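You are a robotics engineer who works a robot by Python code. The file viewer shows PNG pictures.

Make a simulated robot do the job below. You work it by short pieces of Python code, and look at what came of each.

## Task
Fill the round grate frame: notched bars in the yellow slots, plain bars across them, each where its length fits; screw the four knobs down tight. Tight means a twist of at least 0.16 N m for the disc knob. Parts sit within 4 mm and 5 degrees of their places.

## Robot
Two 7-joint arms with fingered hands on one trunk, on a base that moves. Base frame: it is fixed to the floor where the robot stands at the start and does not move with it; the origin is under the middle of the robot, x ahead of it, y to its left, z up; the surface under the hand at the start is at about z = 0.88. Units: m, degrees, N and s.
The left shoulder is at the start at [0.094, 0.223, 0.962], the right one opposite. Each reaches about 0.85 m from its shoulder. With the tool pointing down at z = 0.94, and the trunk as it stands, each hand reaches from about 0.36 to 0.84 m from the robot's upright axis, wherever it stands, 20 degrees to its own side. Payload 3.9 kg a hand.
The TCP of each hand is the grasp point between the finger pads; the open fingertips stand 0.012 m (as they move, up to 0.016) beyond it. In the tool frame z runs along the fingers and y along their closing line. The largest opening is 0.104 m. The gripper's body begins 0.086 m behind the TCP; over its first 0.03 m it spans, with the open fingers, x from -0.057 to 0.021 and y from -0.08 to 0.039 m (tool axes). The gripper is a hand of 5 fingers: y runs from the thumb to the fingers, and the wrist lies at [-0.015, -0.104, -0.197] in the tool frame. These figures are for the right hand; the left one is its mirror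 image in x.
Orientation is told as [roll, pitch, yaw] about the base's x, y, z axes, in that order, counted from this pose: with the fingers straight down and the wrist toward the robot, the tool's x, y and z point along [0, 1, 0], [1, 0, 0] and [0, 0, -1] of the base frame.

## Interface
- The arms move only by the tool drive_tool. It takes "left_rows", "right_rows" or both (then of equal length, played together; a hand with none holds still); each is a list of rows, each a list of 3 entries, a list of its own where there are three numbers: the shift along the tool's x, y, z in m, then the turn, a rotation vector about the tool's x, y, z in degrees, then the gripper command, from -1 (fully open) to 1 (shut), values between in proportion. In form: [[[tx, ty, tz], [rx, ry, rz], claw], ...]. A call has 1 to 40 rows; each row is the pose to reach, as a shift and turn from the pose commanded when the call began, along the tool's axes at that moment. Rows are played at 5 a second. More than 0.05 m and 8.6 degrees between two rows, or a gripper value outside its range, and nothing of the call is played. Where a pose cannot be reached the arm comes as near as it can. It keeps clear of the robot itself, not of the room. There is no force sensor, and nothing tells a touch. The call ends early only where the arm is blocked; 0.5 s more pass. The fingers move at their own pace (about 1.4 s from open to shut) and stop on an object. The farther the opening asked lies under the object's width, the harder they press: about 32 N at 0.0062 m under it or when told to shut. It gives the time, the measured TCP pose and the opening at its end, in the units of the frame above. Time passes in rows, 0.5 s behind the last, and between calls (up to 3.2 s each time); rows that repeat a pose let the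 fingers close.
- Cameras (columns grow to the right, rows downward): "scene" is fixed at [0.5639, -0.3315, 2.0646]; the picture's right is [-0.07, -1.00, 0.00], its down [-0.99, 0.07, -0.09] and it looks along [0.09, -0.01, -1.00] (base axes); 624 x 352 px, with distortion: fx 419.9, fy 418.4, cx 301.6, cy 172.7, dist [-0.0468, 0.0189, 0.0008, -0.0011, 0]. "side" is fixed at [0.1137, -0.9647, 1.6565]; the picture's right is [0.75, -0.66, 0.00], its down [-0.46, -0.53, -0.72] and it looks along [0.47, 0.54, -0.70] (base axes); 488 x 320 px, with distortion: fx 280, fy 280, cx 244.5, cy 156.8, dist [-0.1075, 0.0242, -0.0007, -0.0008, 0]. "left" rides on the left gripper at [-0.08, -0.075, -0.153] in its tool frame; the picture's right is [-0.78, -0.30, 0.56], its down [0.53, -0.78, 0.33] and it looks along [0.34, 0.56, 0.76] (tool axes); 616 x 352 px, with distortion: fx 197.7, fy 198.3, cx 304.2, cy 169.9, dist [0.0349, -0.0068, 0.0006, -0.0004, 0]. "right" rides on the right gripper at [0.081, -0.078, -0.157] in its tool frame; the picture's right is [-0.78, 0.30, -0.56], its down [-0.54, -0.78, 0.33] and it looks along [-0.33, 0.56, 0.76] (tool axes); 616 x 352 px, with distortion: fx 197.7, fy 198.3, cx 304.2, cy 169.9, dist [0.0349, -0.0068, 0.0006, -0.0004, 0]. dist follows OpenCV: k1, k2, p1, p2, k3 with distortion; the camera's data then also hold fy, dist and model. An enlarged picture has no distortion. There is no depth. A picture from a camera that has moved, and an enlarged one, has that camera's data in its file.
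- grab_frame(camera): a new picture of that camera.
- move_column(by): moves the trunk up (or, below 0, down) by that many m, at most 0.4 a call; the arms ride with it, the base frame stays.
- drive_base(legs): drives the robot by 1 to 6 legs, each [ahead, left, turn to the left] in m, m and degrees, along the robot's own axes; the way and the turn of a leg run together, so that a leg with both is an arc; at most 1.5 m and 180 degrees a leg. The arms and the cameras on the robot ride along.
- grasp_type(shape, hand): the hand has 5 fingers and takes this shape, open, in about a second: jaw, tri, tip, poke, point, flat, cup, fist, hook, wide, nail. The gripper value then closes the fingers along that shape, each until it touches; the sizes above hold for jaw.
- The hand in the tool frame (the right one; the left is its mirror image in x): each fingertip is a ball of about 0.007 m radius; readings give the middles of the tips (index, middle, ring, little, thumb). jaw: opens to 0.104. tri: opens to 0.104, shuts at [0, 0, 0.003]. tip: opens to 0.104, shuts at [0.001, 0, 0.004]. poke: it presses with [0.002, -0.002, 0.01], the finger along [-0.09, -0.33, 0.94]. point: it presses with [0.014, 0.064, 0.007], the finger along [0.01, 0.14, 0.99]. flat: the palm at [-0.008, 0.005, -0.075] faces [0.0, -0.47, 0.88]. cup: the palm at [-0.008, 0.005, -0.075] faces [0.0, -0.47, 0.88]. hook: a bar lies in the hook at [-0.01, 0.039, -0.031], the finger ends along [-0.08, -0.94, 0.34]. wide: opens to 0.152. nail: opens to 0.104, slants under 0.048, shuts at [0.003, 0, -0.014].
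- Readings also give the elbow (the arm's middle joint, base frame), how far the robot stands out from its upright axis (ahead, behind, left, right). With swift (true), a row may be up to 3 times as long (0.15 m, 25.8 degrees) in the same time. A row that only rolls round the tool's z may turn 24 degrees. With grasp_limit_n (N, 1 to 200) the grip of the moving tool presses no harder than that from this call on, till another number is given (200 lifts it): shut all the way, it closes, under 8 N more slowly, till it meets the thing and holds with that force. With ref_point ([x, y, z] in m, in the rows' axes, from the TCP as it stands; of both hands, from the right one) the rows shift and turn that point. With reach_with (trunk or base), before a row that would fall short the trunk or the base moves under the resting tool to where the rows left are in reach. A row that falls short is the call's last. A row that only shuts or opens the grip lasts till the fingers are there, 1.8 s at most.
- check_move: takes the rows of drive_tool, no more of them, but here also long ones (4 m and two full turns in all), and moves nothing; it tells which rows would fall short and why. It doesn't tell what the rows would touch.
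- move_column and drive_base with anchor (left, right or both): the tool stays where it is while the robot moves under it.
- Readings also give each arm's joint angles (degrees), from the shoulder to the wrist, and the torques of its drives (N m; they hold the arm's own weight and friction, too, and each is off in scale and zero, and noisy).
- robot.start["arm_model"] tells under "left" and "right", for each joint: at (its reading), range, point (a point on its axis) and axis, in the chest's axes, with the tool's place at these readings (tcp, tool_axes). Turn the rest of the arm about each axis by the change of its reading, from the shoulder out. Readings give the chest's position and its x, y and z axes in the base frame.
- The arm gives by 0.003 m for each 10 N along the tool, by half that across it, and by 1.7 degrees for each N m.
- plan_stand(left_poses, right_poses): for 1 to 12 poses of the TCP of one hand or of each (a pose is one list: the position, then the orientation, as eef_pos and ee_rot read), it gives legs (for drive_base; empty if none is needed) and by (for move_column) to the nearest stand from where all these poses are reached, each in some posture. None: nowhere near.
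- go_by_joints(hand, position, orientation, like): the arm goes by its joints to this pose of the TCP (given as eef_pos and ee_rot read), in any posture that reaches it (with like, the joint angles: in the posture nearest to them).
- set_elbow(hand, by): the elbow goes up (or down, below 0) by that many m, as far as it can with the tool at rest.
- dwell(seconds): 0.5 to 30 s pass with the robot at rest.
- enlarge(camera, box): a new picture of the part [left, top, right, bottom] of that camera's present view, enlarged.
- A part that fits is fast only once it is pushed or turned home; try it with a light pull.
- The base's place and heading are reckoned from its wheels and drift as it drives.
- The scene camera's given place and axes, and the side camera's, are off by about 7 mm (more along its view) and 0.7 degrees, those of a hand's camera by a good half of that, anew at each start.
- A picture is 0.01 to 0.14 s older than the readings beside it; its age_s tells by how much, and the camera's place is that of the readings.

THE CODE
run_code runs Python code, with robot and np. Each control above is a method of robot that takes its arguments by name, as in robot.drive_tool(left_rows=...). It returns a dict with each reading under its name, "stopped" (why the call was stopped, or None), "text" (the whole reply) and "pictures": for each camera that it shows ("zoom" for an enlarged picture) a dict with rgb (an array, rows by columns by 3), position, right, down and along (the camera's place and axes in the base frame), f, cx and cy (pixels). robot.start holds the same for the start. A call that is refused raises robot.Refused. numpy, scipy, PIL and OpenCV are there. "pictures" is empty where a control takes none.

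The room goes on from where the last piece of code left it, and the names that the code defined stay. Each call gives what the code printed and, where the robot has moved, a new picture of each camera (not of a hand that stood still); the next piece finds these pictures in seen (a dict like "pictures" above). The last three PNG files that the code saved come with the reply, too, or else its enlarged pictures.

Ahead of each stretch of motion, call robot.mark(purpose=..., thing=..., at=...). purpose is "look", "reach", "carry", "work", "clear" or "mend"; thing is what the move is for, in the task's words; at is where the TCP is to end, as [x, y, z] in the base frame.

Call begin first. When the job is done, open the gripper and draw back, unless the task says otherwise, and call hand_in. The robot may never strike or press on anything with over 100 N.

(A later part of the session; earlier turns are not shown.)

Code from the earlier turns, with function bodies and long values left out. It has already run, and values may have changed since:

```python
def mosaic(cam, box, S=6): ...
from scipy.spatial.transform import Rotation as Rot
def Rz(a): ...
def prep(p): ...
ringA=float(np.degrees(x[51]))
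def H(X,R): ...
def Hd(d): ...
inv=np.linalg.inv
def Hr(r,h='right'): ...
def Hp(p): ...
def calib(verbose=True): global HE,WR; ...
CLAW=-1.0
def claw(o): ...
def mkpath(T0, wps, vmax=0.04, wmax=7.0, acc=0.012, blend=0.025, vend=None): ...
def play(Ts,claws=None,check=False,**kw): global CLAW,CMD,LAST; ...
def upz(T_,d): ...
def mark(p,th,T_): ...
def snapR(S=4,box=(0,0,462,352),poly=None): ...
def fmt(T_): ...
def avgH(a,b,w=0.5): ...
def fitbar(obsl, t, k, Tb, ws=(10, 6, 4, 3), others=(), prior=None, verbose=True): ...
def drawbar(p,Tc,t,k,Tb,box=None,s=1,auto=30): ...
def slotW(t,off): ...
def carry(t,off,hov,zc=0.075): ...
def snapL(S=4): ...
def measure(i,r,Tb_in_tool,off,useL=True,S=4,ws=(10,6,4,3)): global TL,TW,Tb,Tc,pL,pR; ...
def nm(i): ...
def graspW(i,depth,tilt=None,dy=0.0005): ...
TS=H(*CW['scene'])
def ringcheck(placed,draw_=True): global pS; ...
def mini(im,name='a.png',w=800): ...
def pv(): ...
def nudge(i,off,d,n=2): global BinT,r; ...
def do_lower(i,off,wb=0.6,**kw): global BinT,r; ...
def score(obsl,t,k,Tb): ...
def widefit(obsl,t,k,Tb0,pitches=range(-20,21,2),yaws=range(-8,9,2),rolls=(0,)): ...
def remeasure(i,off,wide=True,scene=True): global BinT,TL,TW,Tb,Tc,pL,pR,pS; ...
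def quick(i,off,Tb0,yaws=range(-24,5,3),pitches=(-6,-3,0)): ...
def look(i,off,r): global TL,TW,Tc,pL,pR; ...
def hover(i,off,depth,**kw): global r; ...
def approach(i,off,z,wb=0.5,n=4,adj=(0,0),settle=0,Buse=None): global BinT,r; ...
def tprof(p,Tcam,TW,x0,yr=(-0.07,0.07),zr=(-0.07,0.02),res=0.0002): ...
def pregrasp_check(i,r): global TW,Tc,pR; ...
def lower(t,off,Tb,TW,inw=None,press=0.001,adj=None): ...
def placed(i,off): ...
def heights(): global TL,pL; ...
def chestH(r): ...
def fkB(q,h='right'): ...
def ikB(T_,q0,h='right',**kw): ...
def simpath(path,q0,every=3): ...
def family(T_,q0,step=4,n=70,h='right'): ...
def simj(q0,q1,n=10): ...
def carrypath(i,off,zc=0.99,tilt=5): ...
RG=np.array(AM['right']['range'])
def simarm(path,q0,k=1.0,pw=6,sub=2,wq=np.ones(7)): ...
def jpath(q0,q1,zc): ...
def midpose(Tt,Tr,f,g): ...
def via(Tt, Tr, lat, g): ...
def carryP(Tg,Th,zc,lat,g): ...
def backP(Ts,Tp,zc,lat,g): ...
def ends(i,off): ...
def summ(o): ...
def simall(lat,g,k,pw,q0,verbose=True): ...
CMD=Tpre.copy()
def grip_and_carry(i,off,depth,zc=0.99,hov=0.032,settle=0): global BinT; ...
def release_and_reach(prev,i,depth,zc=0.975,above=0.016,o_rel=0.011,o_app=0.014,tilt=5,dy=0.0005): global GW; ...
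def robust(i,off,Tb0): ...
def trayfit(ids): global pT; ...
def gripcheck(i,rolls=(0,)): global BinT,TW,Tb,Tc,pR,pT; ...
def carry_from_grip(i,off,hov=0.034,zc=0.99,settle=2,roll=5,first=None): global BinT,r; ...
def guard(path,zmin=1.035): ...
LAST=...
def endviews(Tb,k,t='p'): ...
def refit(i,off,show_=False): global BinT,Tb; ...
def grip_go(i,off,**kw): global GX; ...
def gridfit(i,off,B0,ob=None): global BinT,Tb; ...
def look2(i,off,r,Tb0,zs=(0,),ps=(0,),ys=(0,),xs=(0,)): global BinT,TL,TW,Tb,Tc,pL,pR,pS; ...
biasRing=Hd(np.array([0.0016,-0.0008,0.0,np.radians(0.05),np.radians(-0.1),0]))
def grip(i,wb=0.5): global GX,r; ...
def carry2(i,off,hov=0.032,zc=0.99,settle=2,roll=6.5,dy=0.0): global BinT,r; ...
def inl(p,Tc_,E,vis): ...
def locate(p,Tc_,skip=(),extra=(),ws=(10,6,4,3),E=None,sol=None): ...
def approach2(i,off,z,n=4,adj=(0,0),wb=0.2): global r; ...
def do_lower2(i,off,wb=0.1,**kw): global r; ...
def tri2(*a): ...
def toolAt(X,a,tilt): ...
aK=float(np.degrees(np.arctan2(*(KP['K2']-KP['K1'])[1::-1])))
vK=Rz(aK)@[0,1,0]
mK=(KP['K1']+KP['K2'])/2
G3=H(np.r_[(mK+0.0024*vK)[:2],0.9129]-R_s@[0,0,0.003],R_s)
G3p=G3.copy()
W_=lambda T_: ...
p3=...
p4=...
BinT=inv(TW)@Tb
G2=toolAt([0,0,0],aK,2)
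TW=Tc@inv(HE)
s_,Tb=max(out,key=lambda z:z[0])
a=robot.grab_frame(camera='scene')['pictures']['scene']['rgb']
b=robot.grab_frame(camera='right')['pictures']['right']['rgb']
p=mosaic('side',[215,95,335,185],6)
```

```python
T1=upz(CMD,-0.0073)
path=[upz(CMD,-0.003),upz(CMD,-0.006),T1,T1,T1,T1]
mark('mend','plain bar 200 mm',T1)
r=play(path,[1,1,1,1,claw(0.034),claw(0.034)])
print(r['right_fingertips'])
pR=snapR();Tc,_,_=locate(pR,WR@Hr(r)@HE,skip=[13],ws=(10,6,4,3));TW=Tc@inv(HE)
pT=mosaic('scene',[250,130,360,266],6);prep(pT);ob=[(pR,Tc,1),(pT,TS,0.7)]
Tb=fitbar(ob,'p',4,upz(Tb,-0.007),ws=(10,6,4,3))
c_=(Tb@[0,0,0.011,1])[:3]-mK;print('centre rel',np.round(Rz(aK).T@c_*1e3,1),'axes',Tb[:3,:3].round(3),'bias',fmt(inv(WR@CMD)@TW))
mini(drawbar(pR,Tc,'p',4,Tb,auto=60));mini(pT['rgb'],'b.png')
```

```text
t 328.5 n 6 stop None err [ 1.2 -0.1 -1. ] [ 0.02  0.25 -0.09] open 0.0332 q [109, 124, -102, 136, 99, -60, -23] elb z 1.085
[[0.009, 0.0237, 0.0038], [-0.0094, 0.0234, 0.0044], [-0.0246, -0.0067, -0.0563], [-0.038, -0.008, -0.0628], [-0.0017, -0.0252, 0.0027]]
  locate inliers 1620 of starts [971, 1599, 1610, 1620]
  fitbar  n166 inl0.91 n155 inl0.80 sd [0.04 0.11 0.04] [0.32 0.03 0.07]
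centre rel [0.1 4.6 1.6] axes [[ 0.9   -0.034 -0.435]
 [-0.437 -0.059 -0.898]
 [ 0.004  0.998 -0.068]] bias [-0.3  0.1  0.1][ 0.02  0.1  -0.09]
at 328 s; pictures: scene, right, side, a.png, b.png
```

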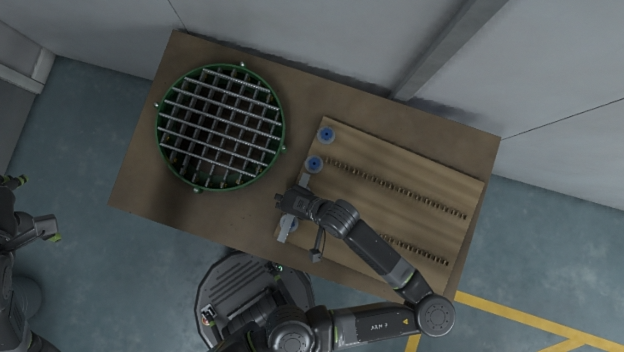

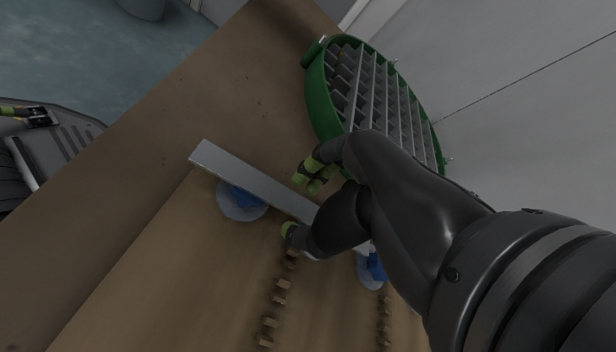

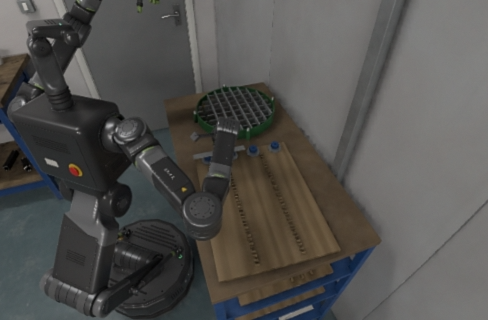

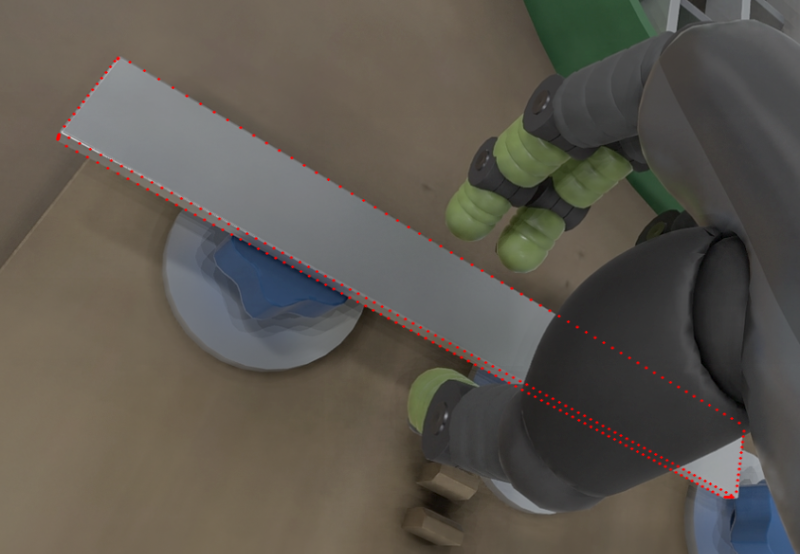

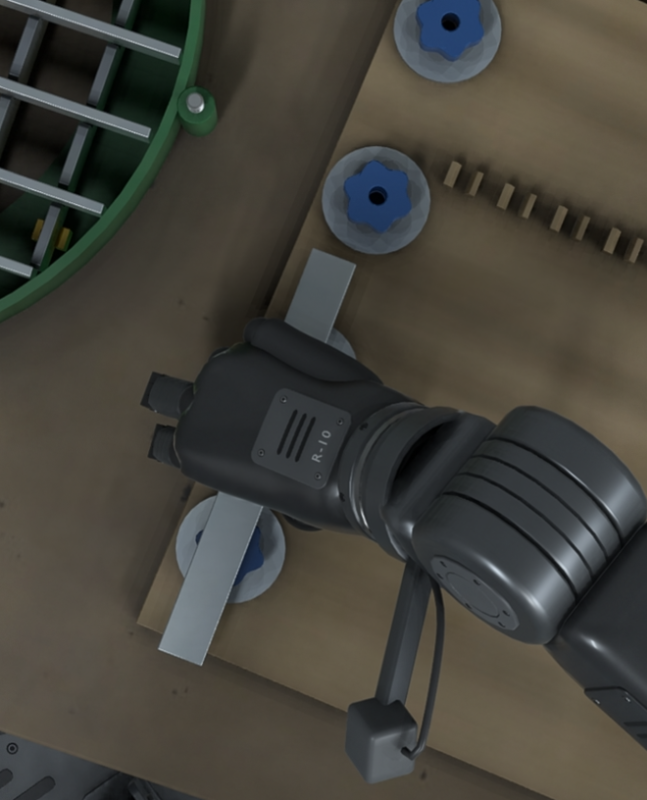

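```python
aB=np.degrees(np.arctan2(Tb[1,0],Tb[0,0]));cB=(Tb@[0,0,0.011,1])[:3];vB=Rz(aB)@[0,1,0]
print(aB,cB)
def relK(T_): return np.round(Rz(aK).T@(T_[:3,3]-mK)*1e3,1), round(float(np.degrees(np.arctan2(-(T_[:3,2]@vK),-T_[2,2]))),1)
for T_ in p3: print(relK(WR@T_))
print(relK(G3),relK(G3p), relK(toolAt(mK,aK,-52)), fmt(inv(toolAt(G3[:3,3],aK,-52))@G3))
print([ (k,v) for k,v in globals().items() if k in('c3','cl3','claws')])
```

```text
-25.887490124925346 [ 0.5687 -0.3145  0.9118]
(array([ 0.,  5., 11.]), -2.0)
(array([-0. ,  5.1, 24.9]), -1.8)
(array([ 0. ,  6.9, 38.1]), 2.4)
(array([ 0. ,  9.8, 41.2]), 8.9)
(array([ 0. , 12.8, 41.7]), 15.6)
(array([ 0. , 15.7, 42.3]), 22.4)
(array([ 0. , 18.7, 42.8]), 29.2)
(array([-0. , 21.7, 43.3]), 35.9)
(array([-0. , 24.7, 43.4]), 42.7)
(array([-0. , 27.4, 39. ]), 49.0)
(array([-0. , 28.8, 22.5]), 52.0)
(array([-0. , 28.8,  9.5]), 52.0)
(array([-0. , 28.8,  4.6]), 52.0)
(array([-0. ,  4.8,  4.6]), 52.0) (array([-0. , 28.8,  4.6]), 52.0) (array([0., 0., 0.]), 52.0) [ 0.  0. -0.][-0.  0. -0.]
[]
at 328 s; pictures: none, as the robot has not moved
```

```python
G3=toolAt(np.r_[cB[:2]+0.0001*vB[:2],0.9147],aB,-52);G3p=G3.copy();G3p[:3,3]+=0.020*vB
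bias=inv(WR@CMD)@TW
toR=lambda T_:inv(WR)@T_@inv(bias)
path=mkpath(CMD,[upz(CMD,0.035),toR(upz(G3p,0.039)),toR(upz(G3p,0.001))],blend=[(0.012,0.015),(0.015,0.02)],vmax=0.038,wmax=7.2,acc=0.010)
for T_ in path: print(relK(WR@T_),end=' ')
guard(path,1.03)
cl=[claw(0.034)]*3+[claw(0.019)]*(len(path)-3)
mark('mend','plain bar 200 mm',path[-1]);r=play(path,cl)
print(r['right_fingertips'])
pR=snapR();Tc,_,_=locate(pR,WR@Hr(r)@HE,skip=[13],ws=(10,6,4,3));TW=Tc@inv(HE)
ob=[(pR,Tc,1)]
Tb2=fitbar(ob,'p',4,Tb,ws=(6,4,3))
print('tool',relK(TW),'bias',fmt(inv(WR@CMD)@TW),'bar shift',fmt(inv(Tb)@Tb2))
for t_ in np.array(r['right_fingertips'])[[0,1,4]]: print(np.round(Rz(aK).T@((TW@np.r_[t_,1])[:3]-mK)*1e3,1))
mini(drawbar(pR,Tc,'p',4,Tb2,auto=100))
```

```text
(array([ 0. ,  5.3, 12.1]), -2.0) (array([ 0.1,  5.3, 28.2]), -2.0) (array([ 0. ,  6.6, 40.7]), 1.8) (array([-0.1,  9. , 41.1]), 8.4) (array([-0.2, 11.5, 41.5]), 15.2) (array([-0.3, 13.9, 41.9]), 22.0) (array([-0.4, 16.4, 42.3]), 28.8) (array([-0.5, 18.8, 42.7]), 35.7) (array([-0.6, 21.3, 43.1]), 42.5) (array([-0.6, 23.6, 43.5]), 48.9) (array([-0.7, 24.7, 26.5]), 52.0) (array([-0.7, 24.7, 11.3]), 52.0) (array([-0.7, 24.7,  5.7]), 52.0)   sim n13 minelb 1.084 err 0.0000 marg 9 j6 61 [97, 77, -94, 121, 92, -103, 11]
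  sim n13 minelb 1.085 err 0.0000 marg 8 j6 60 [95, 77, -93, 121, 92, -103, 11]
t 331.6 n 13 stop None err [-0.1  0.4  0.3] [-0.16  0.03  0.03] open 0.0188 q [94, 77, -91, 122, 92, -103, 11] elb z 1.1334
[[0.0088, 0.0167, 0.0035], [-0.0083, 0.0164, 0.004], [-0.0253, -0.0073, -0.0553], [-0.0364, -0.0069, -0.0617], [-0.0006, -0.0171, 0.003]]
  locate inliers 116 of starts [30, 80, 115, 116]
  fitbar  n148 inl0.84 sd [0.15 0.38 0.28] [0.39 0.2  0.21]
tool (array([-1.3, 25.9,  2.8]), 51.4) bias [0.6 3.1 0.8][-0.53 -0.38  0.78] bar shift [-1.2 -0.6  1.4][8.88 0.54 1.36]
[-10.1  33.4 -12.6]
[  7.1  33.2 -12.4]
[-0.7 13.  14.3]
at 332 s; pictures: scene, right, side, a.png
```

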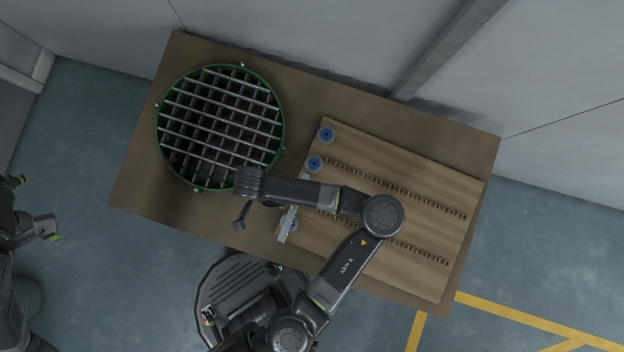

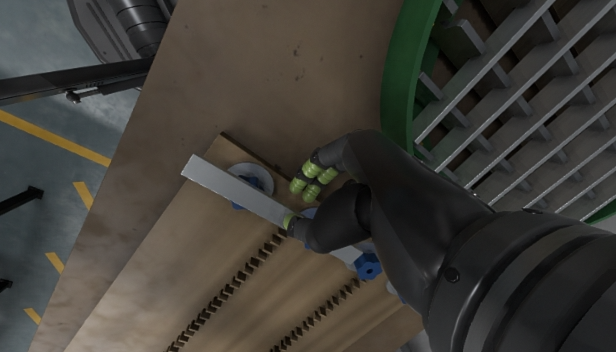

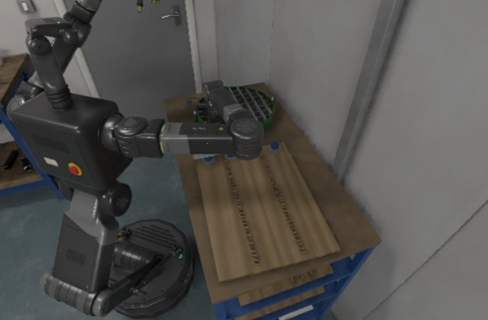

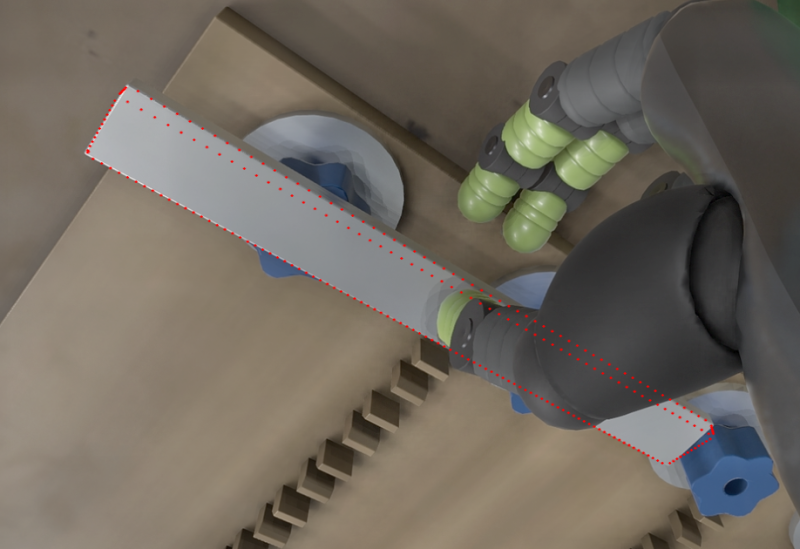

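```python
pR=snapR(4,box=(0,0,616,352))
Tflat=H(np.zeros(3),Rz(aB)@Rot.from_euler('x',90,degrees=True).as_matrix());Tflat[:3,3]=np.r_[cB[:2],0.9126]-Tflat[:3,:3]@[0,0,0.011]
print(Tflat.round(3),Tb.round(3))
Tc0=WR@Hr(r)@HE
Tc,E,vis=locate(pR,Tc0,skip=[13],ws=(10,6,4,3));TW=Tc@inv(HE);print('tool',relK(TW),'kin',relK(WR@Hr(r)),'bias',fmt(inv(WR@CMD)@TW))
for T_c in (Tc0,Tc):
    Tb2=fitbar([(pR,T_c,1)],'p',4,Tflat,ws=(10,6,4,3),prior=[0.002,0.002,0.002,0.002,0.01,0.01]);print(fmt(inv(Tflat)@Tb2),score([(pR,T_c,1)],'p',4,Tb2))
mini(drawbar(pR,Tc0,'p',4,Tflat,auto=100));mini(drawbar(pR,Tc,'p',4,Tflat,auto=100),'b.png')
```

```text
[[ 0.9    0.    -0.437  0.574]
 [-0.437  0.    -0.9   -0.305]
 [ 0.     1.     0.     0.913]
 [ 0.     0.     0.     1.   ]] [[ 0.9   -0.034 -0.435  0.573]
 [-0.437 -0.059 -0.898 -0.305]
 [ 0.004  0.998 -0.068  0.913]
 [ 0.     0.     0.     1.   ]]
  locate inliers 727 of starts [249, 391, 716, 727]
tool (array([ 0. , 25.7,  4.8]), 51.9) kin (array([-0.6, 24.7,  5.2]), 51.8) bias [-0.7  1.3 -0.2][-0.07 -0.14 -0.01]
  fitbar  n181 inl0.90 sd [0.08 0.22 0.13] [0.11 0.09 0.15]
[0.1 0.5 0.3][-0.13 -0.43 -0.67] 162
  fitbar  n181 inl0.90 sd [0.08 0.22 0.13] [0.11 0.09 0.15]
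[ 0.8  0.1 -0.7][-0.17 -0.29 -0.61] 163
at 332 s; pictures: a.png, b.png
```

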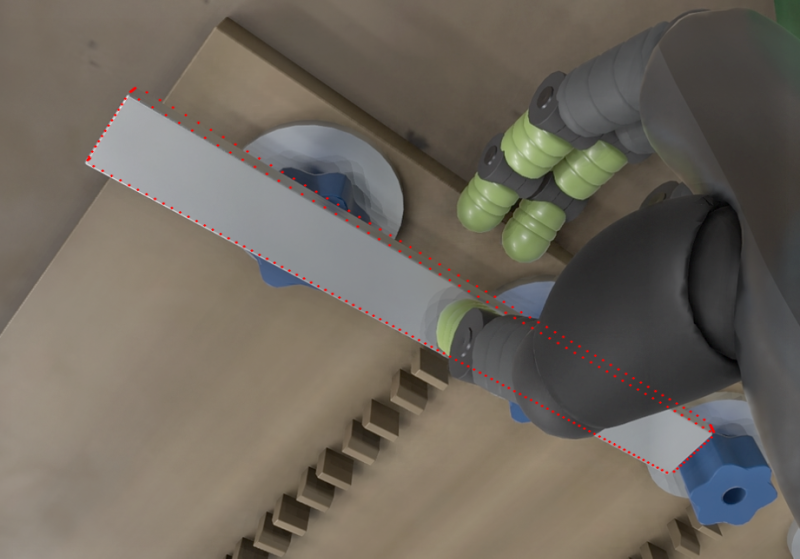

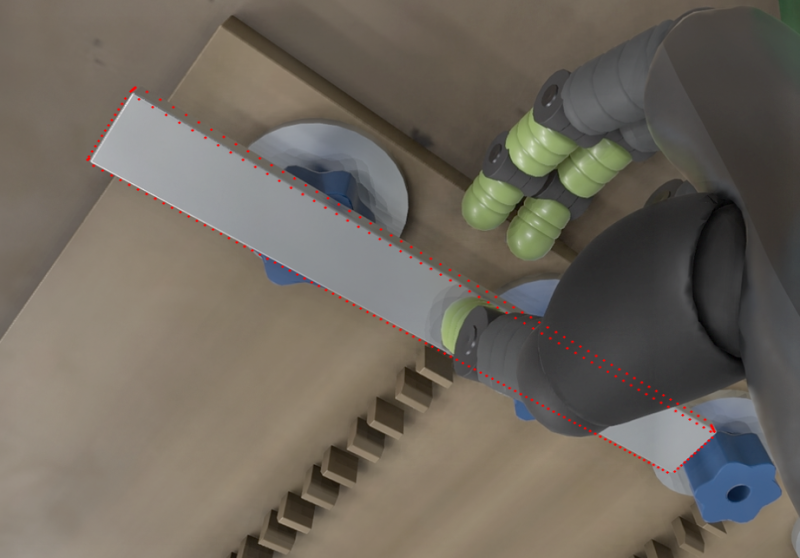

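```python
def sh(T_,l,u): 
    T2=T_.copy();T2[:3,3]+=WR[:3,:3].T@(l*vB+np.r_[0,0,u]);return T2
T0=CMD.copy()
path=[sh(T0,-0.004,0),sh(T0,-0.012,0),sh(T0,-0.018,0.0005),sh(T0,-0.0195,0.003),sh(T0,-0.0195,0.0055),sh(T0,-0.0195,0.007),sh(T0,-0.0195,0.0075),sh(T0,-0.0195,0.008),sh(T0,-0.0195,0.008),sh(T0,-0.0195,0.008)]
cl=[claw(o) for o in (0.019,0.019,0.019,0.019,0.019,0.0155,0.012,0.0085,0.005,0.0015)]
guard(path,1.03);mark('mend','plain bar 200 mm',path[-1]);r=play(path,cl,grasp_limit_n=18)
print(r['right_fingertips'])
pR=snapR(4,box=(0,0,616,352));Tc,E,vis=locate(pR,WR@Hr(r)@HE,skip=[13],ws=(10,6,4,3));TW=Tc@inv(HE);print('tool',relK(TW))
out=[];ob=[(pR,Tc,1)]
pv_=H([0,-0.0025,0.022],np.eye(3))
for ro in (20,30,38,46):
    for s_ in(1,-1):
        T_=fitbar(ob,'p',4,Tflat@pv_@Hd(np.r_[0,0,0,np.radians(s_*ro),0,0])@inv(pv_),ws=(10,6,3),prior=[0.002]*3+[0.05,0.01,0.01],verbose=False);out.append((score(ob,'p',4,T_),s_*ro,T_))
print([(a,b) for a,b,c in out]);Tb=max(out,key=lambda z:z[0])[2];print((inv(TW)@Tb).round(4))
mini(drawbar(pR,Tc,'p',4,Tb,auto=100))
```

```text
sim n10 minelb 1.133 err 0.0000 marg 11 j6 103 [94, 80, -91, 123, 92, -104, 10]
  sim n10 minelb 1.134 err 0.0000 marg 11 j6 103 [95, 80, -92, 123, 92, -104, 10]
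t 335.9 n 10 stop None err [ 0.2 -1.2  0.3] [-0.16 -0.13 -0.09] open 0.0066 q [94, 81, -90, 124, 92, -104, 10] elb z 1.1351
[[0.0085, 0.0088, 0.0034], [-0.0096, 0.0095, 0.0031], [-0.0255, -0.0057, -0.0652], [-0.0365, -0.0061, -0.0697], [0.0002, -0.0052, 0.0014]]
  locate inliers 857 of starts [297, 448, 615, 857]
tool (array([ 0.5,  6.5, 13.1]), 51.8)
[(np.int64(59), 20), (np.int64(16), -20), (np.int64(143), 30), (np.int64(11), -30), (np.int64(121), 38), (np.int64(8), -38), (np.int64(91), 46), (np.int64(7), -46)]
[[-0.9998  0.0034 -0.0188  0.0022]
 [ 0.0015 -0.9662 -0.2577  0.0045]
 [-0.0191 -0.2576  0.9661  0.0007]
 [ 0.      0.      0.      1.    ]]
at 336 s; pictures: scene, right, side, a.png
```

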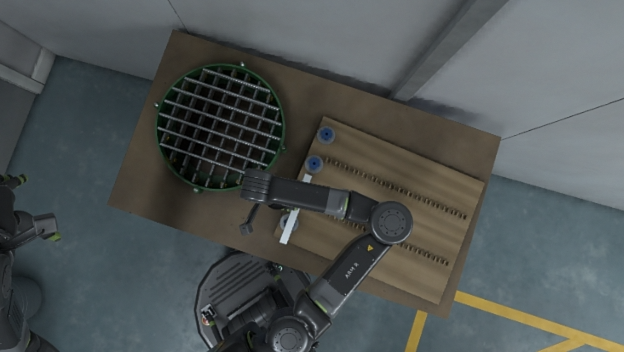

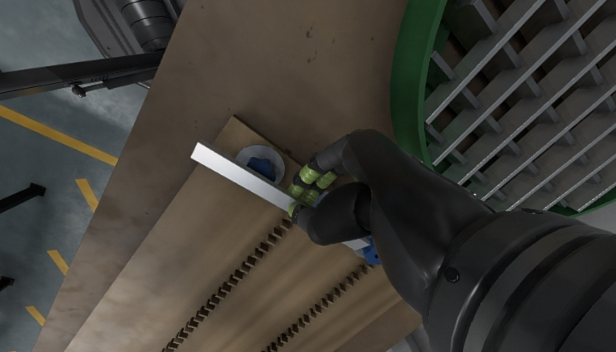

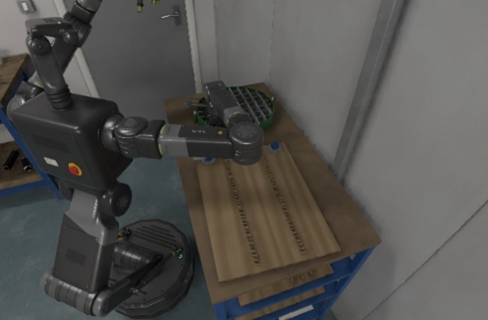

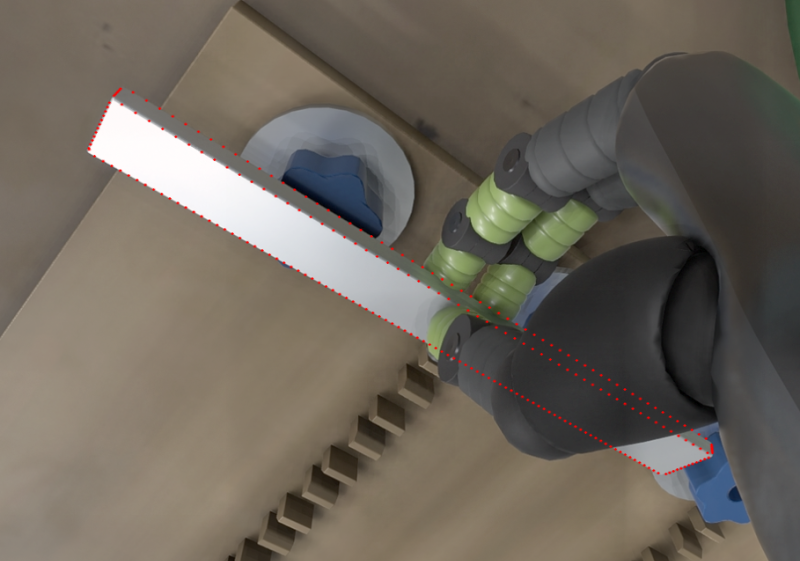

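```python
pT=mosaic('scene',[250,130,360,266],6);prep(pT)
ob=[(pR,Tc,1),(pT,TS,0.7)];out=[]
for dz in(-0.002,0,0.002,0.004):
    for ro in(-6,0,6):
        T_=fitbar(ob,'p',4,upz(Tb,dz)@Hd(np.r_[0,0,0,np.radians(ro),0,0]),ws=(10,6,3),prior=[0.002]*3+[0.05,0.01,0.01],verbose=False);out.append((score(ob,'p',4,T_),T_))
out.sort(key=lambda z:-z[0])
for s_,T_ in out[:5]:
    print(s_,'top in tool',(inv(TW)@T_)[:3,3].round(4),'low in tool',(inv(TW)@T_@[0,0,0.022,1])[:3].round(4),'low rel K',np.round(Rz(aK).T@((T_@[0,0,0.022,1])[:3]-mK)*1e3,1),'top rel K',np.round(Rz(aK).T@(T_[:3,3]-mK)*1e3,1),'slope',np.degrees(np.arcsin(-T_[2,2])).round(1))
Tb=out[0][1]
mini(drawbar(pT,TS,'p',4,Tb,auto=40),'a.png')
p=mosaic('right',[255,150,358,240],6);mini(p['rgb'],'b.png')
im=drawbar(pR,Tc,'p',4,Tb,auto=100);mini(im,'c.png',1200)
```

```text
294 top in tool [ 0.0019  0.0038 -0.0005] low in tool [ 0.0018 -0.0016  0.0208] low rel K [ -0.8 -10.9   1.4] top rel K [-1.5  9.2 10.3] slope 23.8
293 top in tool [ 0.0019  0.0038 -0.0005] low in tool [ 0.0018 -0.0016  0.0208] low rel K [ -0.8 -10.9   1.4] top rel K [-1.5  9.2 10.3] slope 23.8
293 top in tool [ 0.0019  0.0038 -0.0005] low in tool [ 0.0018 -0.0016  0.0208] low rel K [ -0.8 -10.9   1.4] top rel K [-1.5  9.2 10.3] slope 23.8
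293 top in tool [ 0.0019  0.0038 -0.0005] low in tool [ 0.0018 -0.0016  0.0208] low rel K [ -0.8 -10.9   1.4] top rel K [-1.5  9.2 10.3] slope 23.8
293 top in tool [ 0.0019  0.0038 -0.0005] low in tool [ 0.0018 -0.0016  0.0208] low rel K [ -0.8 -10.9   1.4] top rel K [-1.5  9.2 10.3] slope 23.8
at 336 s; pictures: a.png, b.png, c.png
```

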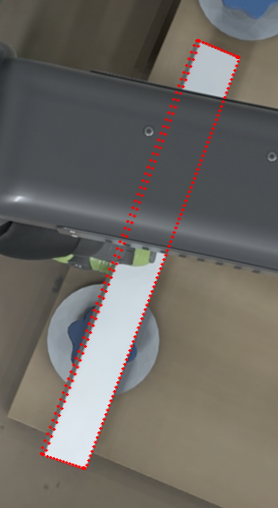

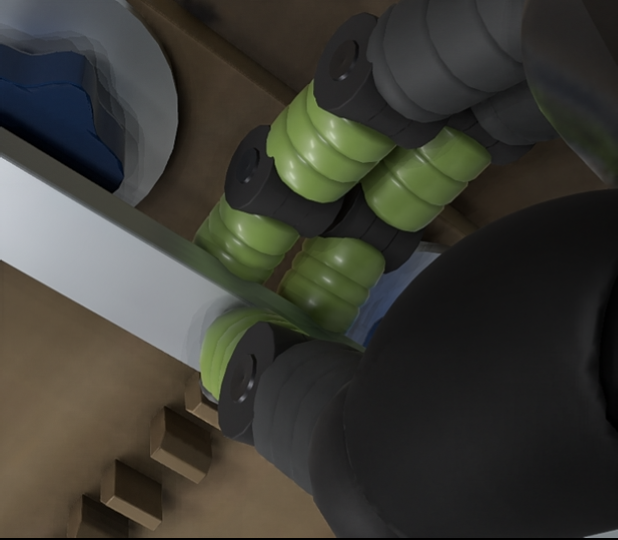

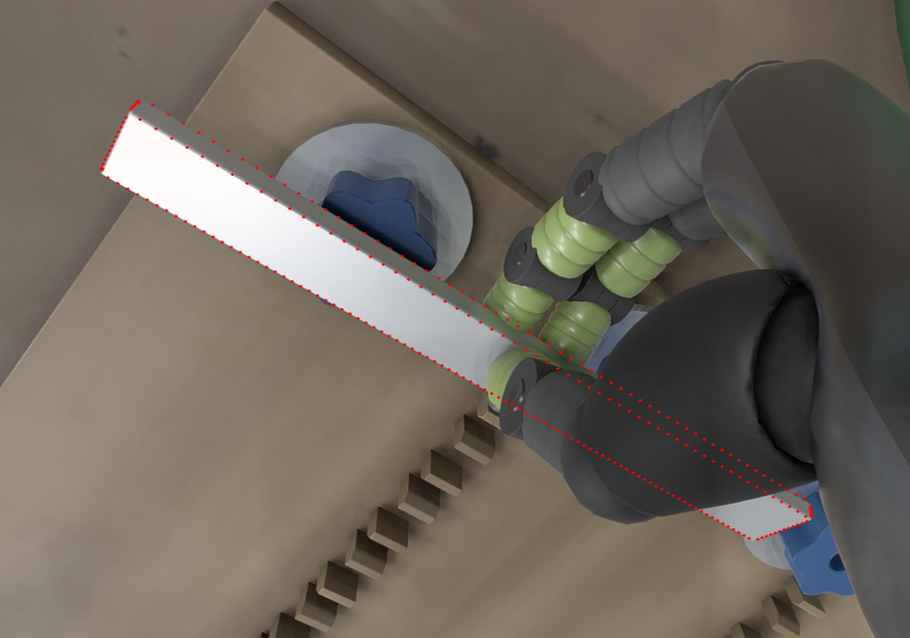

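```python
flip=H([0,0,0.022],np.diag([1.,-1,-1]))   # relabel so that the free edge is the bottom
Tbb=Tb@flip;BinT=inv(TW)@Tbb;print(BinT.round(4))
lean=lambda B_:np.degrees(np.arctan2(B_[1,2],-B_[2,2]))
print('lean',lean(BinT))
pv=H([0,0.002,0.0025],np.eye(3));B7=pv@Hd(np.r_[0,0,0,np.radians(-(lean(BinT)-8)),0,0])@inv(pv)@BinT;print('lean',lean(B7),B7[:3,3])
bias=inv(WR@CMD)@TW;print(fmt(bias))
Tup=H(mK+[0,0,0.0008],Rz(aB));Tend=Tup@inv(B7)@inv(avgH(bias,np.eye(4),0.7));print(relK(Tend))
B0=WR@CMD@bias@B7;n=10;ss=np.cumsum(np.minimum(np.minimum(np.arange(n)+0.8,n-np.arange(n)-0.3),1.6));ss/=ss[-1]
path=[]
for s in ss:
    Bs=avgH(B0,Tup,s);Bs[2,3]=mK[2]+0.0008+0.0025*np.sin(np.radians(60*(1-s)))
    Bs[2,3]-=0.002*(1-s)**3
    path.append(inv(WR)@Bs@inv(B7)@inv(avgH(bias,np.eye(4),0.7*s)))
for T_ in path: print(relK(WR@T_),end=' ')
guard(path,1.03)
```

```text
[[-1.      0.0065  0.006   0.0018]
 [ 0.0078  0.9685  0.2491 -0.0016]
 [-0.0042  0.2491 -0.9685  0.0208]
 [ 0.      0.      0.      1.    ]]
lean 14.423067817065744
lean 7.999999999999998 [0.0018 0.0004 0.0211]
[-0.7  1.3 -0.6][-0.21 -0.15 -0.01]
(array([ 1.8, -3.7, 21.4]), -7.9)
(array([-0.1,  4.9, 16.1]), 48.6) (array([ 0.1,  4.3, 17.9]), 41.9) (array([ 0.3,  3.6, 19.5]), 35.2) (array([ 0.6,  2.6, 20.7]), 28.5) (array([ 0.8,  1.6, 21.5]), 21.8) (array([ 1. ,  0.5, 22. ]), 15.1) (array([ 1.2, -0.7, 22.2]), 8.4) (array([ 1.5, -1.9, 22.1]), 1.7) (array([ 1.7, -3.2, 21.7]), -5.0) (array([ 1.8, -3.7, 21.4]), -7.9)   sim n10 minelb 1.094 err 0.0000 marg 9 j6 56 [106, 128, -100, 134, 108, -56, -34]
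  sim n10 minelb 1.098 err 0.0000 marg 9 j6 55 [104, 128, -99, 134, 108, -55, -34]
at 336 s; pictures: scene, side
```

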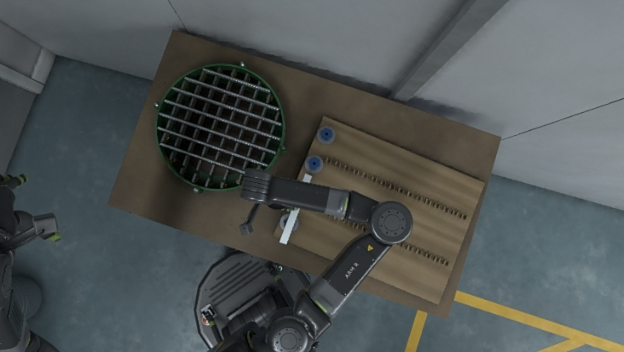

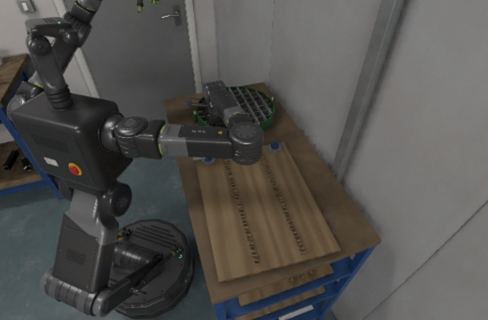

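```python
mark('mend','plain bar 200 mm',path[-1]);r=play(path);print(r['right_fingertips'])
pR=snapR(4,box=(0,0,616,352));Tc,E,vis=locate(pR,WR@Hr(r)@HE,skip=[13],ws=(10,6,4,3));TW=Tc@inv(HE);print('tool',relK(TW),'bias',fmt(inv(WR@CMD)@TW))
pT=mosaic('scene',[250,130,360,266],6);prep(pT)
ob=[(pR,Tc,1),(pT,TS,0.7)];out=[]
for dz in(-0.001,0.001):
    for ro in(-8,0,8):
        T_=fitbar(ob,'p',4,upz(TW@B7,dz)@Hd(np.r_[0,0,0,np.radians(ro),0,0]),ws=(10,6,3),prior=[0.002]*3+[0.05,0.01,0.01],verbose=False);out.append((score(ob,'p',4,T_),T_))
out.sort(key=lambda z:-z[0]);Tb=out[0][1];BinT=inv(TW)@Tb
print([o[0] for o in out],'top in tool',(BinT@[0,0,0.022,1])[:3].round(4),'lean',lean(BinT),'bar vs upright',fmt(inv(H(mK,Rz(aB)))@Tb))
mini(drawbar(pR,Tc,'p',4,Tb,auto=100));mini(drawbar(pT,TS,'p',4,Tb,auto=60),'b.png')
```

```text
t 338.7 n 10 stop None err [-0.1 -1.   0.2] [-0.04 -0.05  0.04] open 0.0067 q [110, 129, -101, 134, 107, -59, -33] elb z 1.0788
[[0.0085, 0.0088, 0.0034], [-0.0096, 0.0095, 0.0031], [-0.0255, -0.0057, -0.0652], [-0.0365, -0.0061, -0.0697], [0.0002, -0.0052, 0.0014]]
  locate inliers 1251 of starts [681, 1233, 1240, 1251]
tool (array([ 2.2, -3.5, 20.7]), -8.1) bias [-0.4  0.   0.8][-0.21 -0.06  0.11]
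[np.int64(275), np.int64(275), np.int64(275), np.int64(189), np.int64(183), np.int64(171)] top in tool [ 0.0018  0.0035 -0.0009] lean 11.085914261292967 bar vs upright [ 0.3 -1.4  0. ][-2.94  0.01 -0.16]
at 339 s; pictures: scene, right, side, a.png, b.png
```

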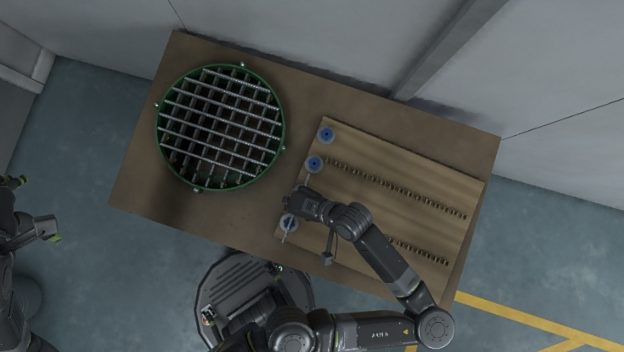

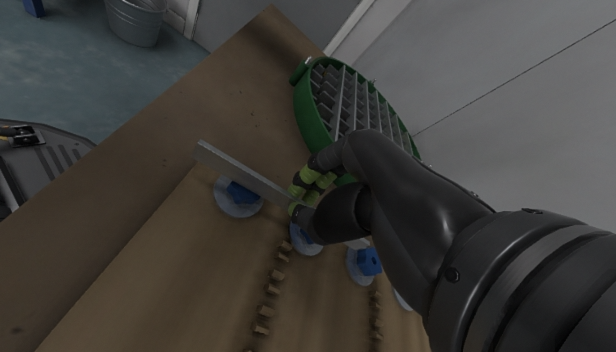

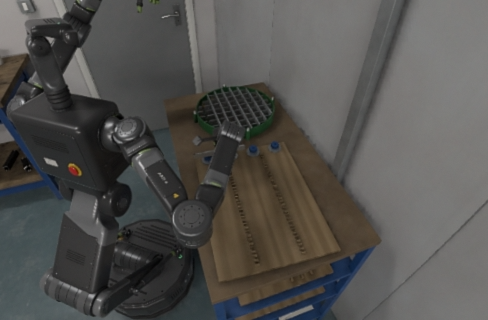

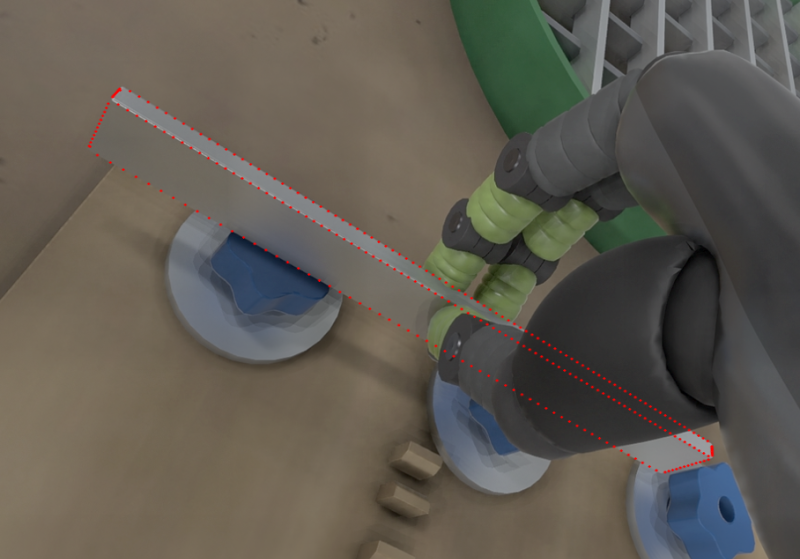

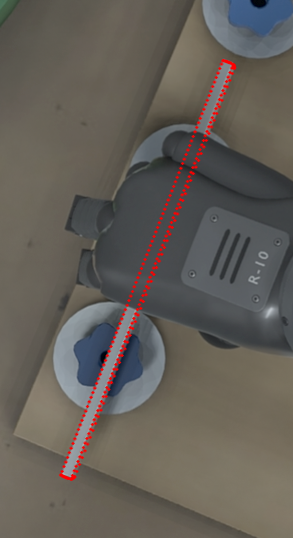

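```python
T0=CMD.copy()
T1=sh(T0,0.001,-0.0052)
path=[T0,sh(T0,0.0008,-0.002),sh(T0,0.001,-0.0045),T1,T1,T1]
cl=[claw(o) for o in (0.011,0.011,0.011,0.011,0.0055,0.001)]
mark('mend','plain bar 200 mm',path[-1]);r=play(path,cl,grasp_limit_n=20);print(r['right_fingertips'])
def chk13(Tb0):
    global pR,Tc,TW,pT,Tb,BinT
    pR=snapR(4,box=(0,0,616,352));Tc,E,vis=locate(pR,WR@Hr(r)@HE,skip=[13],ws=(10,6,4,3));TW=Tc@inv(HE);print('tool',relK(TW),'bias',fmt(inv(WR@CMD)@TW))
    pT=mosaic('scene',[250,130,360,266],6);prep(pT)
    ob=[(pR,Tc,1),(pT,TS,0.7)];out=[]
    for dz in(-0.001,0.001):
        for ro in(-8,0,8):
            T_=fitbar(ob,'p',4,upz(Tb0,dz)@Hd(np.r_[0,0,0,np.radians(ro),0,0]),ws=(10,6,3),prior=[0.002]*3+[0.05,0.01,0.01],verbose=False);out.append((score(ob,'p',4,T_),T_))
    out.sort(key=lambda z:-z[0]);Tb=out[0][1];BinT=inv(TW)@Tb
    print([o[0] for o in out],'top in tool',(BinT@[0,0,0.022,1])[:3].round(4),'lean',lean(BinT),'bar vs upright',fmt(inv(H(mK,Rz(aB)))@Tb))
    mini(drawbar(pR,Tc,'p',4,Tb,auto=100))
chk13(Tb)
```

```text
t 341.2 n 6 stop None err [-0.2 -1.   1. ] [-0.04 -0.05  0.04] open 0.0061 q [110, 129, -102, 134, 106, -58, -33] elb z 1.0787
[[0.0086, 0.0077, 0.0038], [-0.0086, 0.0082, 0.0029], [-0.0251, -0.0059, -0.0642], [-0.0349, -0.0073, -0.0675], [0.0002, -0.0052, 0.0014]]
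  locate inliers 1248 of starts [693, 1235, 1241, 1248]
tool (array([ 2.1, -2.9, 14.9]), -8.1) bias [-0.4 -0.4  1.3][-0.16 -0.05  0.1 ]
[np.int64(342), np.int64(339), np.int64(285), np.int64(269), np.int64(140), np.int64(134)] top in tool [ 0.0012  0.0032 -0.0066] lean 7.284390652289231 bar vs upright [ 0.9 -0.4 -0.1][ 0.81  0.06 -1.57]
at 341 s; pictures: scene, right, side, a.png
```

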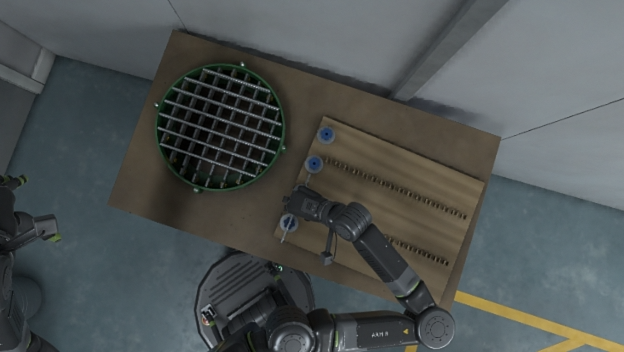

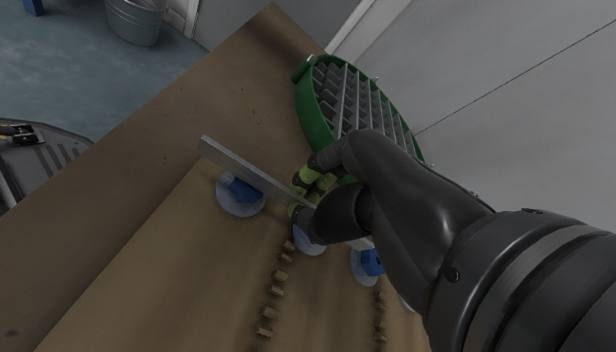

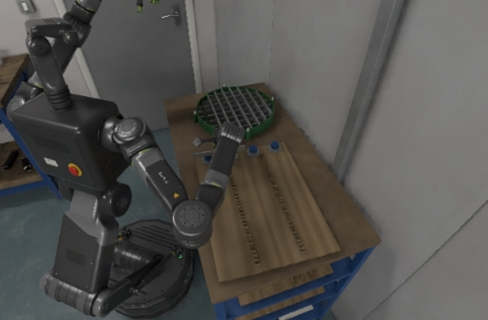

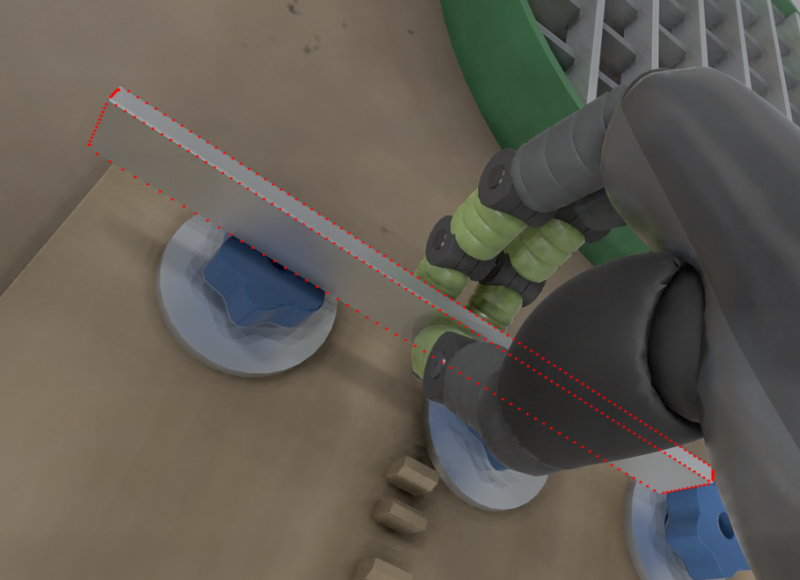

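```python
print(fmt(slotW('p',-0.14)), [fmt(slotW('p',-0.14)@inv(BinT))])
S_=slotW('p',-0.14)
print(BinT.round(3)); print((S_@inv(BinT))[:3,1], Rz(ringA)[:,0])
Th=inv(WR)@upz(S_,0.032)@inv(BinT)@inv(biasRing)
T1=CMD.copy();T1[2,3]=0.99;T2=Th.copy();T2[2,3]=0.985
for f_,lat in((0.5,0.13),(0.45,0.10),(0.55,0.15)):
    Tm=avgH(T1,T2,f_);Tm[:3,3]=(inv(WR)@np.r_[mK+lat*vK,1])[:3];Tm[2,3]=0.99
    path=mkpath(CMD,[T1,Tm,T2,Th],blend=[(0.03,0.05),(0.07,0.07),(0.05,0.02)],vmax=0.038,acc=0.008,wmax=6.8)
    try: guard(path,1.03)
    except Exception as e: print(e)
path=mkpath(CMD,[T1,T2,Th],blend=[(0.03,0.06),(0.06,0.02)],vmax=0.038,acc=0.008,wmax=6.8)
try: guard(path,1.03)
except Exception as e: print(e)
print(fmt(Th))
```

```text
[681.5 -70.9 898.4][  -0.     -0.   -113.64] ['[678.9 -71.1 913.4][144.72  96.58   6.53]']
[[-1.    -0.019  0.005  0.001]
 [-0.018  0.992  0.127  0.   ]
 [-0.008  0.127 -0.992  0.015]
 [ 0.     0.     0.     1.   ]]
[ 0.9159 -0.3809  0.1268] [ 0.9161 -0.401  -0.    ]
  sim n19 minelb 1.080 err 0.0146 marg 0 j6 57 [97, 43, -94, 118, 54, -113, 121]
  sim n19 minelb 1.081 err 0.0146 marg 0 j6 57 [99, 43, -96, 118, 55, -112, 122]
right hand would fall short: row 8, 9, 10, 11, 12, 13, 14, 15 (row 8: joint 4 at its end (1 is at the shoulder); short by 0.021 m and 7.0 degrees; another posture of the arm reaches the last pose; with reach_with the robot looks for a place from which the rows are in reach)
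right fingertips at the last pose, as now bent (base frame): [[0.681, -0.071, 0.948], [0.674, -0.088, 0.948], [0.647, -0.094, 1.013], [0.641, -0.104, 1.017], [0.665, -0.073, 0.948]]
  sim n19 minelb 1.080 err 0.0231 marg 0 j6 58 [96, 43, -93, 118, 53, -113, 121]
  sim n19 minelb 1.081 err 0.0232 marg 0 j6 57 [99, 43, -96, 118, 55, -112, 122]
right hand would fall short: row 7, 8, 9, 10, 11, 12, 13, 14, 15, 16, 17, 18 (row 7: joint 4 at its end (1 is at the shoulder); short by 0.003 m and 1.0 degrees; another posture of the arm reaches the last pose; with reach_with the robot looks for a place from which the rows are in reach)
right fingertips at the last pose, as now bent (base frame): [[0.681, -0.071, 0.948], [0.674, -0.088, 0.948], [0.647, -0.094, 1.013], [0.641, -0.104, 1.017], [0.665, -0.073, 0.948]]
  sim n19 minelb 1.080 err 0.0110 marg 0 j6 57 [97, 43, -94, 118, 54, -113, 121]
  sim n19 minelb 1.081 err 0.0110 marg 0 j6 57 [99, 43, -97, 118, 55, -111, 122]
right hand would fall short: row 8, 9, 10, 11, 12 (row 8: joint 4 at its end (1 is at the shoulder); short by 0.021 m and 6.0 degrees; another posture of the arm reaches the last pose; with reach_with the robot looks for a place from which the rows are in reach)
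right fingertips at the last pose, as now bent (base frame): [[0.681, -0.071, 0.948], [0.674, -0.088, 0.948], [0.647, -0.094, 1.013], [0.641, -0.104, 1.017], [0.665, -0.073, 0.948]]
  sim n19 minelb 1.080 err 0.0187 marg 0 j6 57 [97, 43, -94, 118, 54, -113, 121]
  sim n19 minelb 1.081 err 0.0187 marg 0 j6 57 [99, 43, -97, 118, 55, -111, 122]
right hand would fall short: row 7, 8, 9, 10, 11, 12, 13, 14, 15, 16 (row 7: joint 4 at its end (1 is at the shoulder); short by 0.006 m and 2.0 degrees; another posture of the arm reaches the last pose; with reach_with the robot looks for a place from which the rows are in reach)
right fingertips at the last pose, as now bent (base frame): [[0.681, -0.071, 0.948], [0.674, -0.088, 0.948], [0.647, -0.094, 1.013], [0.641, -0.104, 1.017], [0.665, -0.073, 0.948]]
[669.8 -76.1 949.9][144.66  96.63   6.77]
at 341 s; pictures: scene, side
```

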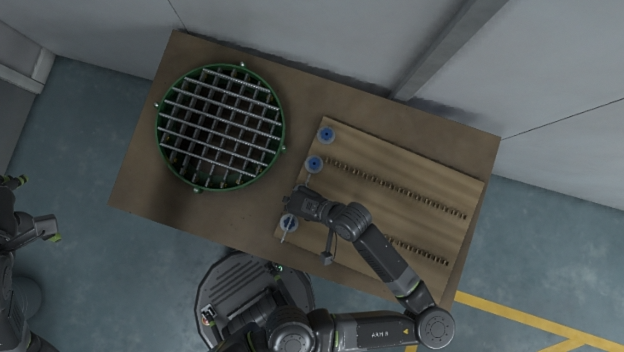

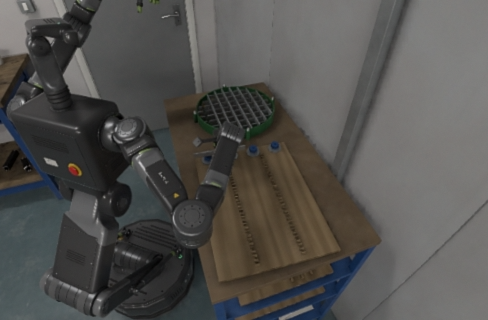

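```python
res=[]
for f_ in(0.1,0.2,0.3):
  for al in(0.03,0.06,0.09):
    for lat in (0.10,0.15,0.2):
        Tm=avgH(T1,T2,f_);Tm[:3,3]=(inv(WR)@np.r_[mK+lat*vK+al*(Rz(aK)@[1,0,0]),1])[:3];Tm[2,3]=0.985
        T1b=T1.copy();T1b[2,3]=0.98
        path=mkpath(CMD,[T1b,Tm,T2,Th],blend=[(0.03,0.05),(0.08,0.1),(0.05,0.02)],vmax=0.038,acc=0.008,wmax=6.8)
        o=simarm(path,LAST['right_joint angles'],0,1);res.append((len(path),max(a[0][3] for a in o),f_,al,lat,summ(o),path))
for a in sorted(res,key=lambda z:(z[1]>140,z[0],z[1]))[:12]: print(a[:6])
print(RG)
```

```text
(19, np.float64(134.0579042276898), 0.3, 0.06, 0.15, 'n19 minelb 1.080 err 0.0000 marg 2 j6 54 [99, 43, -96, 118, 55, -112, 122]')
(19, np.float64(134.54058333025873), 0.3, 0.09, 0.1, 'n19 minelb 1.080 err 0.0000 marg 2 j6 55 [98, 43, -96, 118, 55, -112, 122]')
(19, np.float64(136.90109590789092), 0.2, 0.06, 0.1, 'n19 minelb 1.080 err 0.0000 marg 2 j6 55 [99, 43, -96, 118, 55, -112, 122]')
(19, np.float64(136.9664594814658), 0.3, 0.03, 0.15, 'n19 minelb 1.080 err 0.0000 marg 2 j6 55 [99, 43, -96, 118, 55, -112, 122]')
(19, np.float64(137.5746028811096), 0.3, 0.06, 0.1, 'n19 minelb 1.080 err 0.0000 marg 2 j6 55 [98, 43, -95, 118, 55, -112, 122]')
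(19, np.float64(139.90778476914707), 0.2, 0.03, 0.1, 'n19 minelb 1.080 err 0.0000 marg 2 j6 55 [98, 43, -96, 118, 55, -112, 122]')
(20, np.float64(133.8044681066264), 0.3, 0.09, 0.15, 'n20 minelb 1.080 err 0.0000 marg 2 j6 54 [99, 43, -96, 118, 55, -112, 122]')
(20, np.float64(133.80729970424645), 0.2, 0.06, 0.15, 'n20 minelb 1.080 err 0.0000 marg 3 j6 54 [99, 43, -97, 118, 55, -111, 122]')
(20, np.float64(134.05988264602905), 0.3, 0.06, 0.2, 'n20 minelb 1.080 err 0.0000 marg 3 j6 54 [99, 43, -97, 118, 55, -111, 122]')
(20, np.float64(134.10570841138653), 0.2, 0.09, 0.1, 'n20 minelb 1.080 err 0.0000 marg 2 j6 54 [99, 43, -96, 118, 55, -112, 122]')
(20, np.float64(135.76341122027122), 0.3, 0.03, 0.2, 'n20 minelb 1.080 err 0.0000 marg 2 j6 54 [99, 43, -97, 118, 55, -111, 122]')
(20, np.float64(135.90745749592594), 0.2, 0.03, 0.15, 'n20 minelb 1.080 err 0.0000 marg 2 j6 54 [99, 43, -97, 118, 55, -111, 122]')
[[ -66.  170.]
 [ -23.  147.]
 [-147.  147.]
 [   2.  144.]
 [-164.  164.]
 [-115.  115.]
 [-172.  172.]]
at 341 s; pictures: none, as the robot has not moved
```

```python
path=[a for a in res if a[2:5]==(0.3,0.06,0.15)][0][6]
path=path+[path[-1]]
guard(path,1.03);mark('carry','plain bar 200 mm',path[-1]);r=play(path);print(r['right_fingertips'])
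look2(13,-0.14,r,WR@Hr(r)@BinT,zs=(-0.003,0),ys=(-3,-1.5,0,1.5,3),ps=(-1.5,0,1.5))
```

```text
sim n20 minelb 1.080 err 0.0000 marg 2 j6 54 [99, 43, -96, 118, 55, -112, 122]
  sim n20 minelb 1.081 err 0.0000 marg 2 j6 54 [101, 42, -99, 118, 56, -110, 123]
t 346.2 n 20 stop None err [-0.  -0.8  0.7] [-0.01 -0.1  -0.14] open 0.0058 q [112, 41, -111, 119, 62, -103, 128] elb z 1.2023
[[0.0086, 0.0093, 0.003], [-0.0079, 0.0078, 0.0028], [-0.0252, -0.0041, -0.0666], [-0.0374, -0.0049, -0.0694], [0.0002, -0.0052, 0.0014]]
  locate inliers 1806 of starts [928, 1016, 1798, 1806]
  locate inliers 2991 of starts [2979, 2983, 2987, 2991]
  fitbar  n167 inl0.97 n192 inl0.89 n196 inl0.89 sd [0.04 0.04 0.06] [0.12 0.04 0.02]
score 512 bar vs slot [-0.4  0.9 30.6][-0.18 -0.9  -1.61] top in tool [ 1.8  3.4 -6.6] [0. 0. 0.][ 7.55 -1.43  2.78] bias [ 1.7 -0.2  1.6][-0.03 -0.03 -0.15]
at 346 s; pictures: scene, right, side, a.png
```

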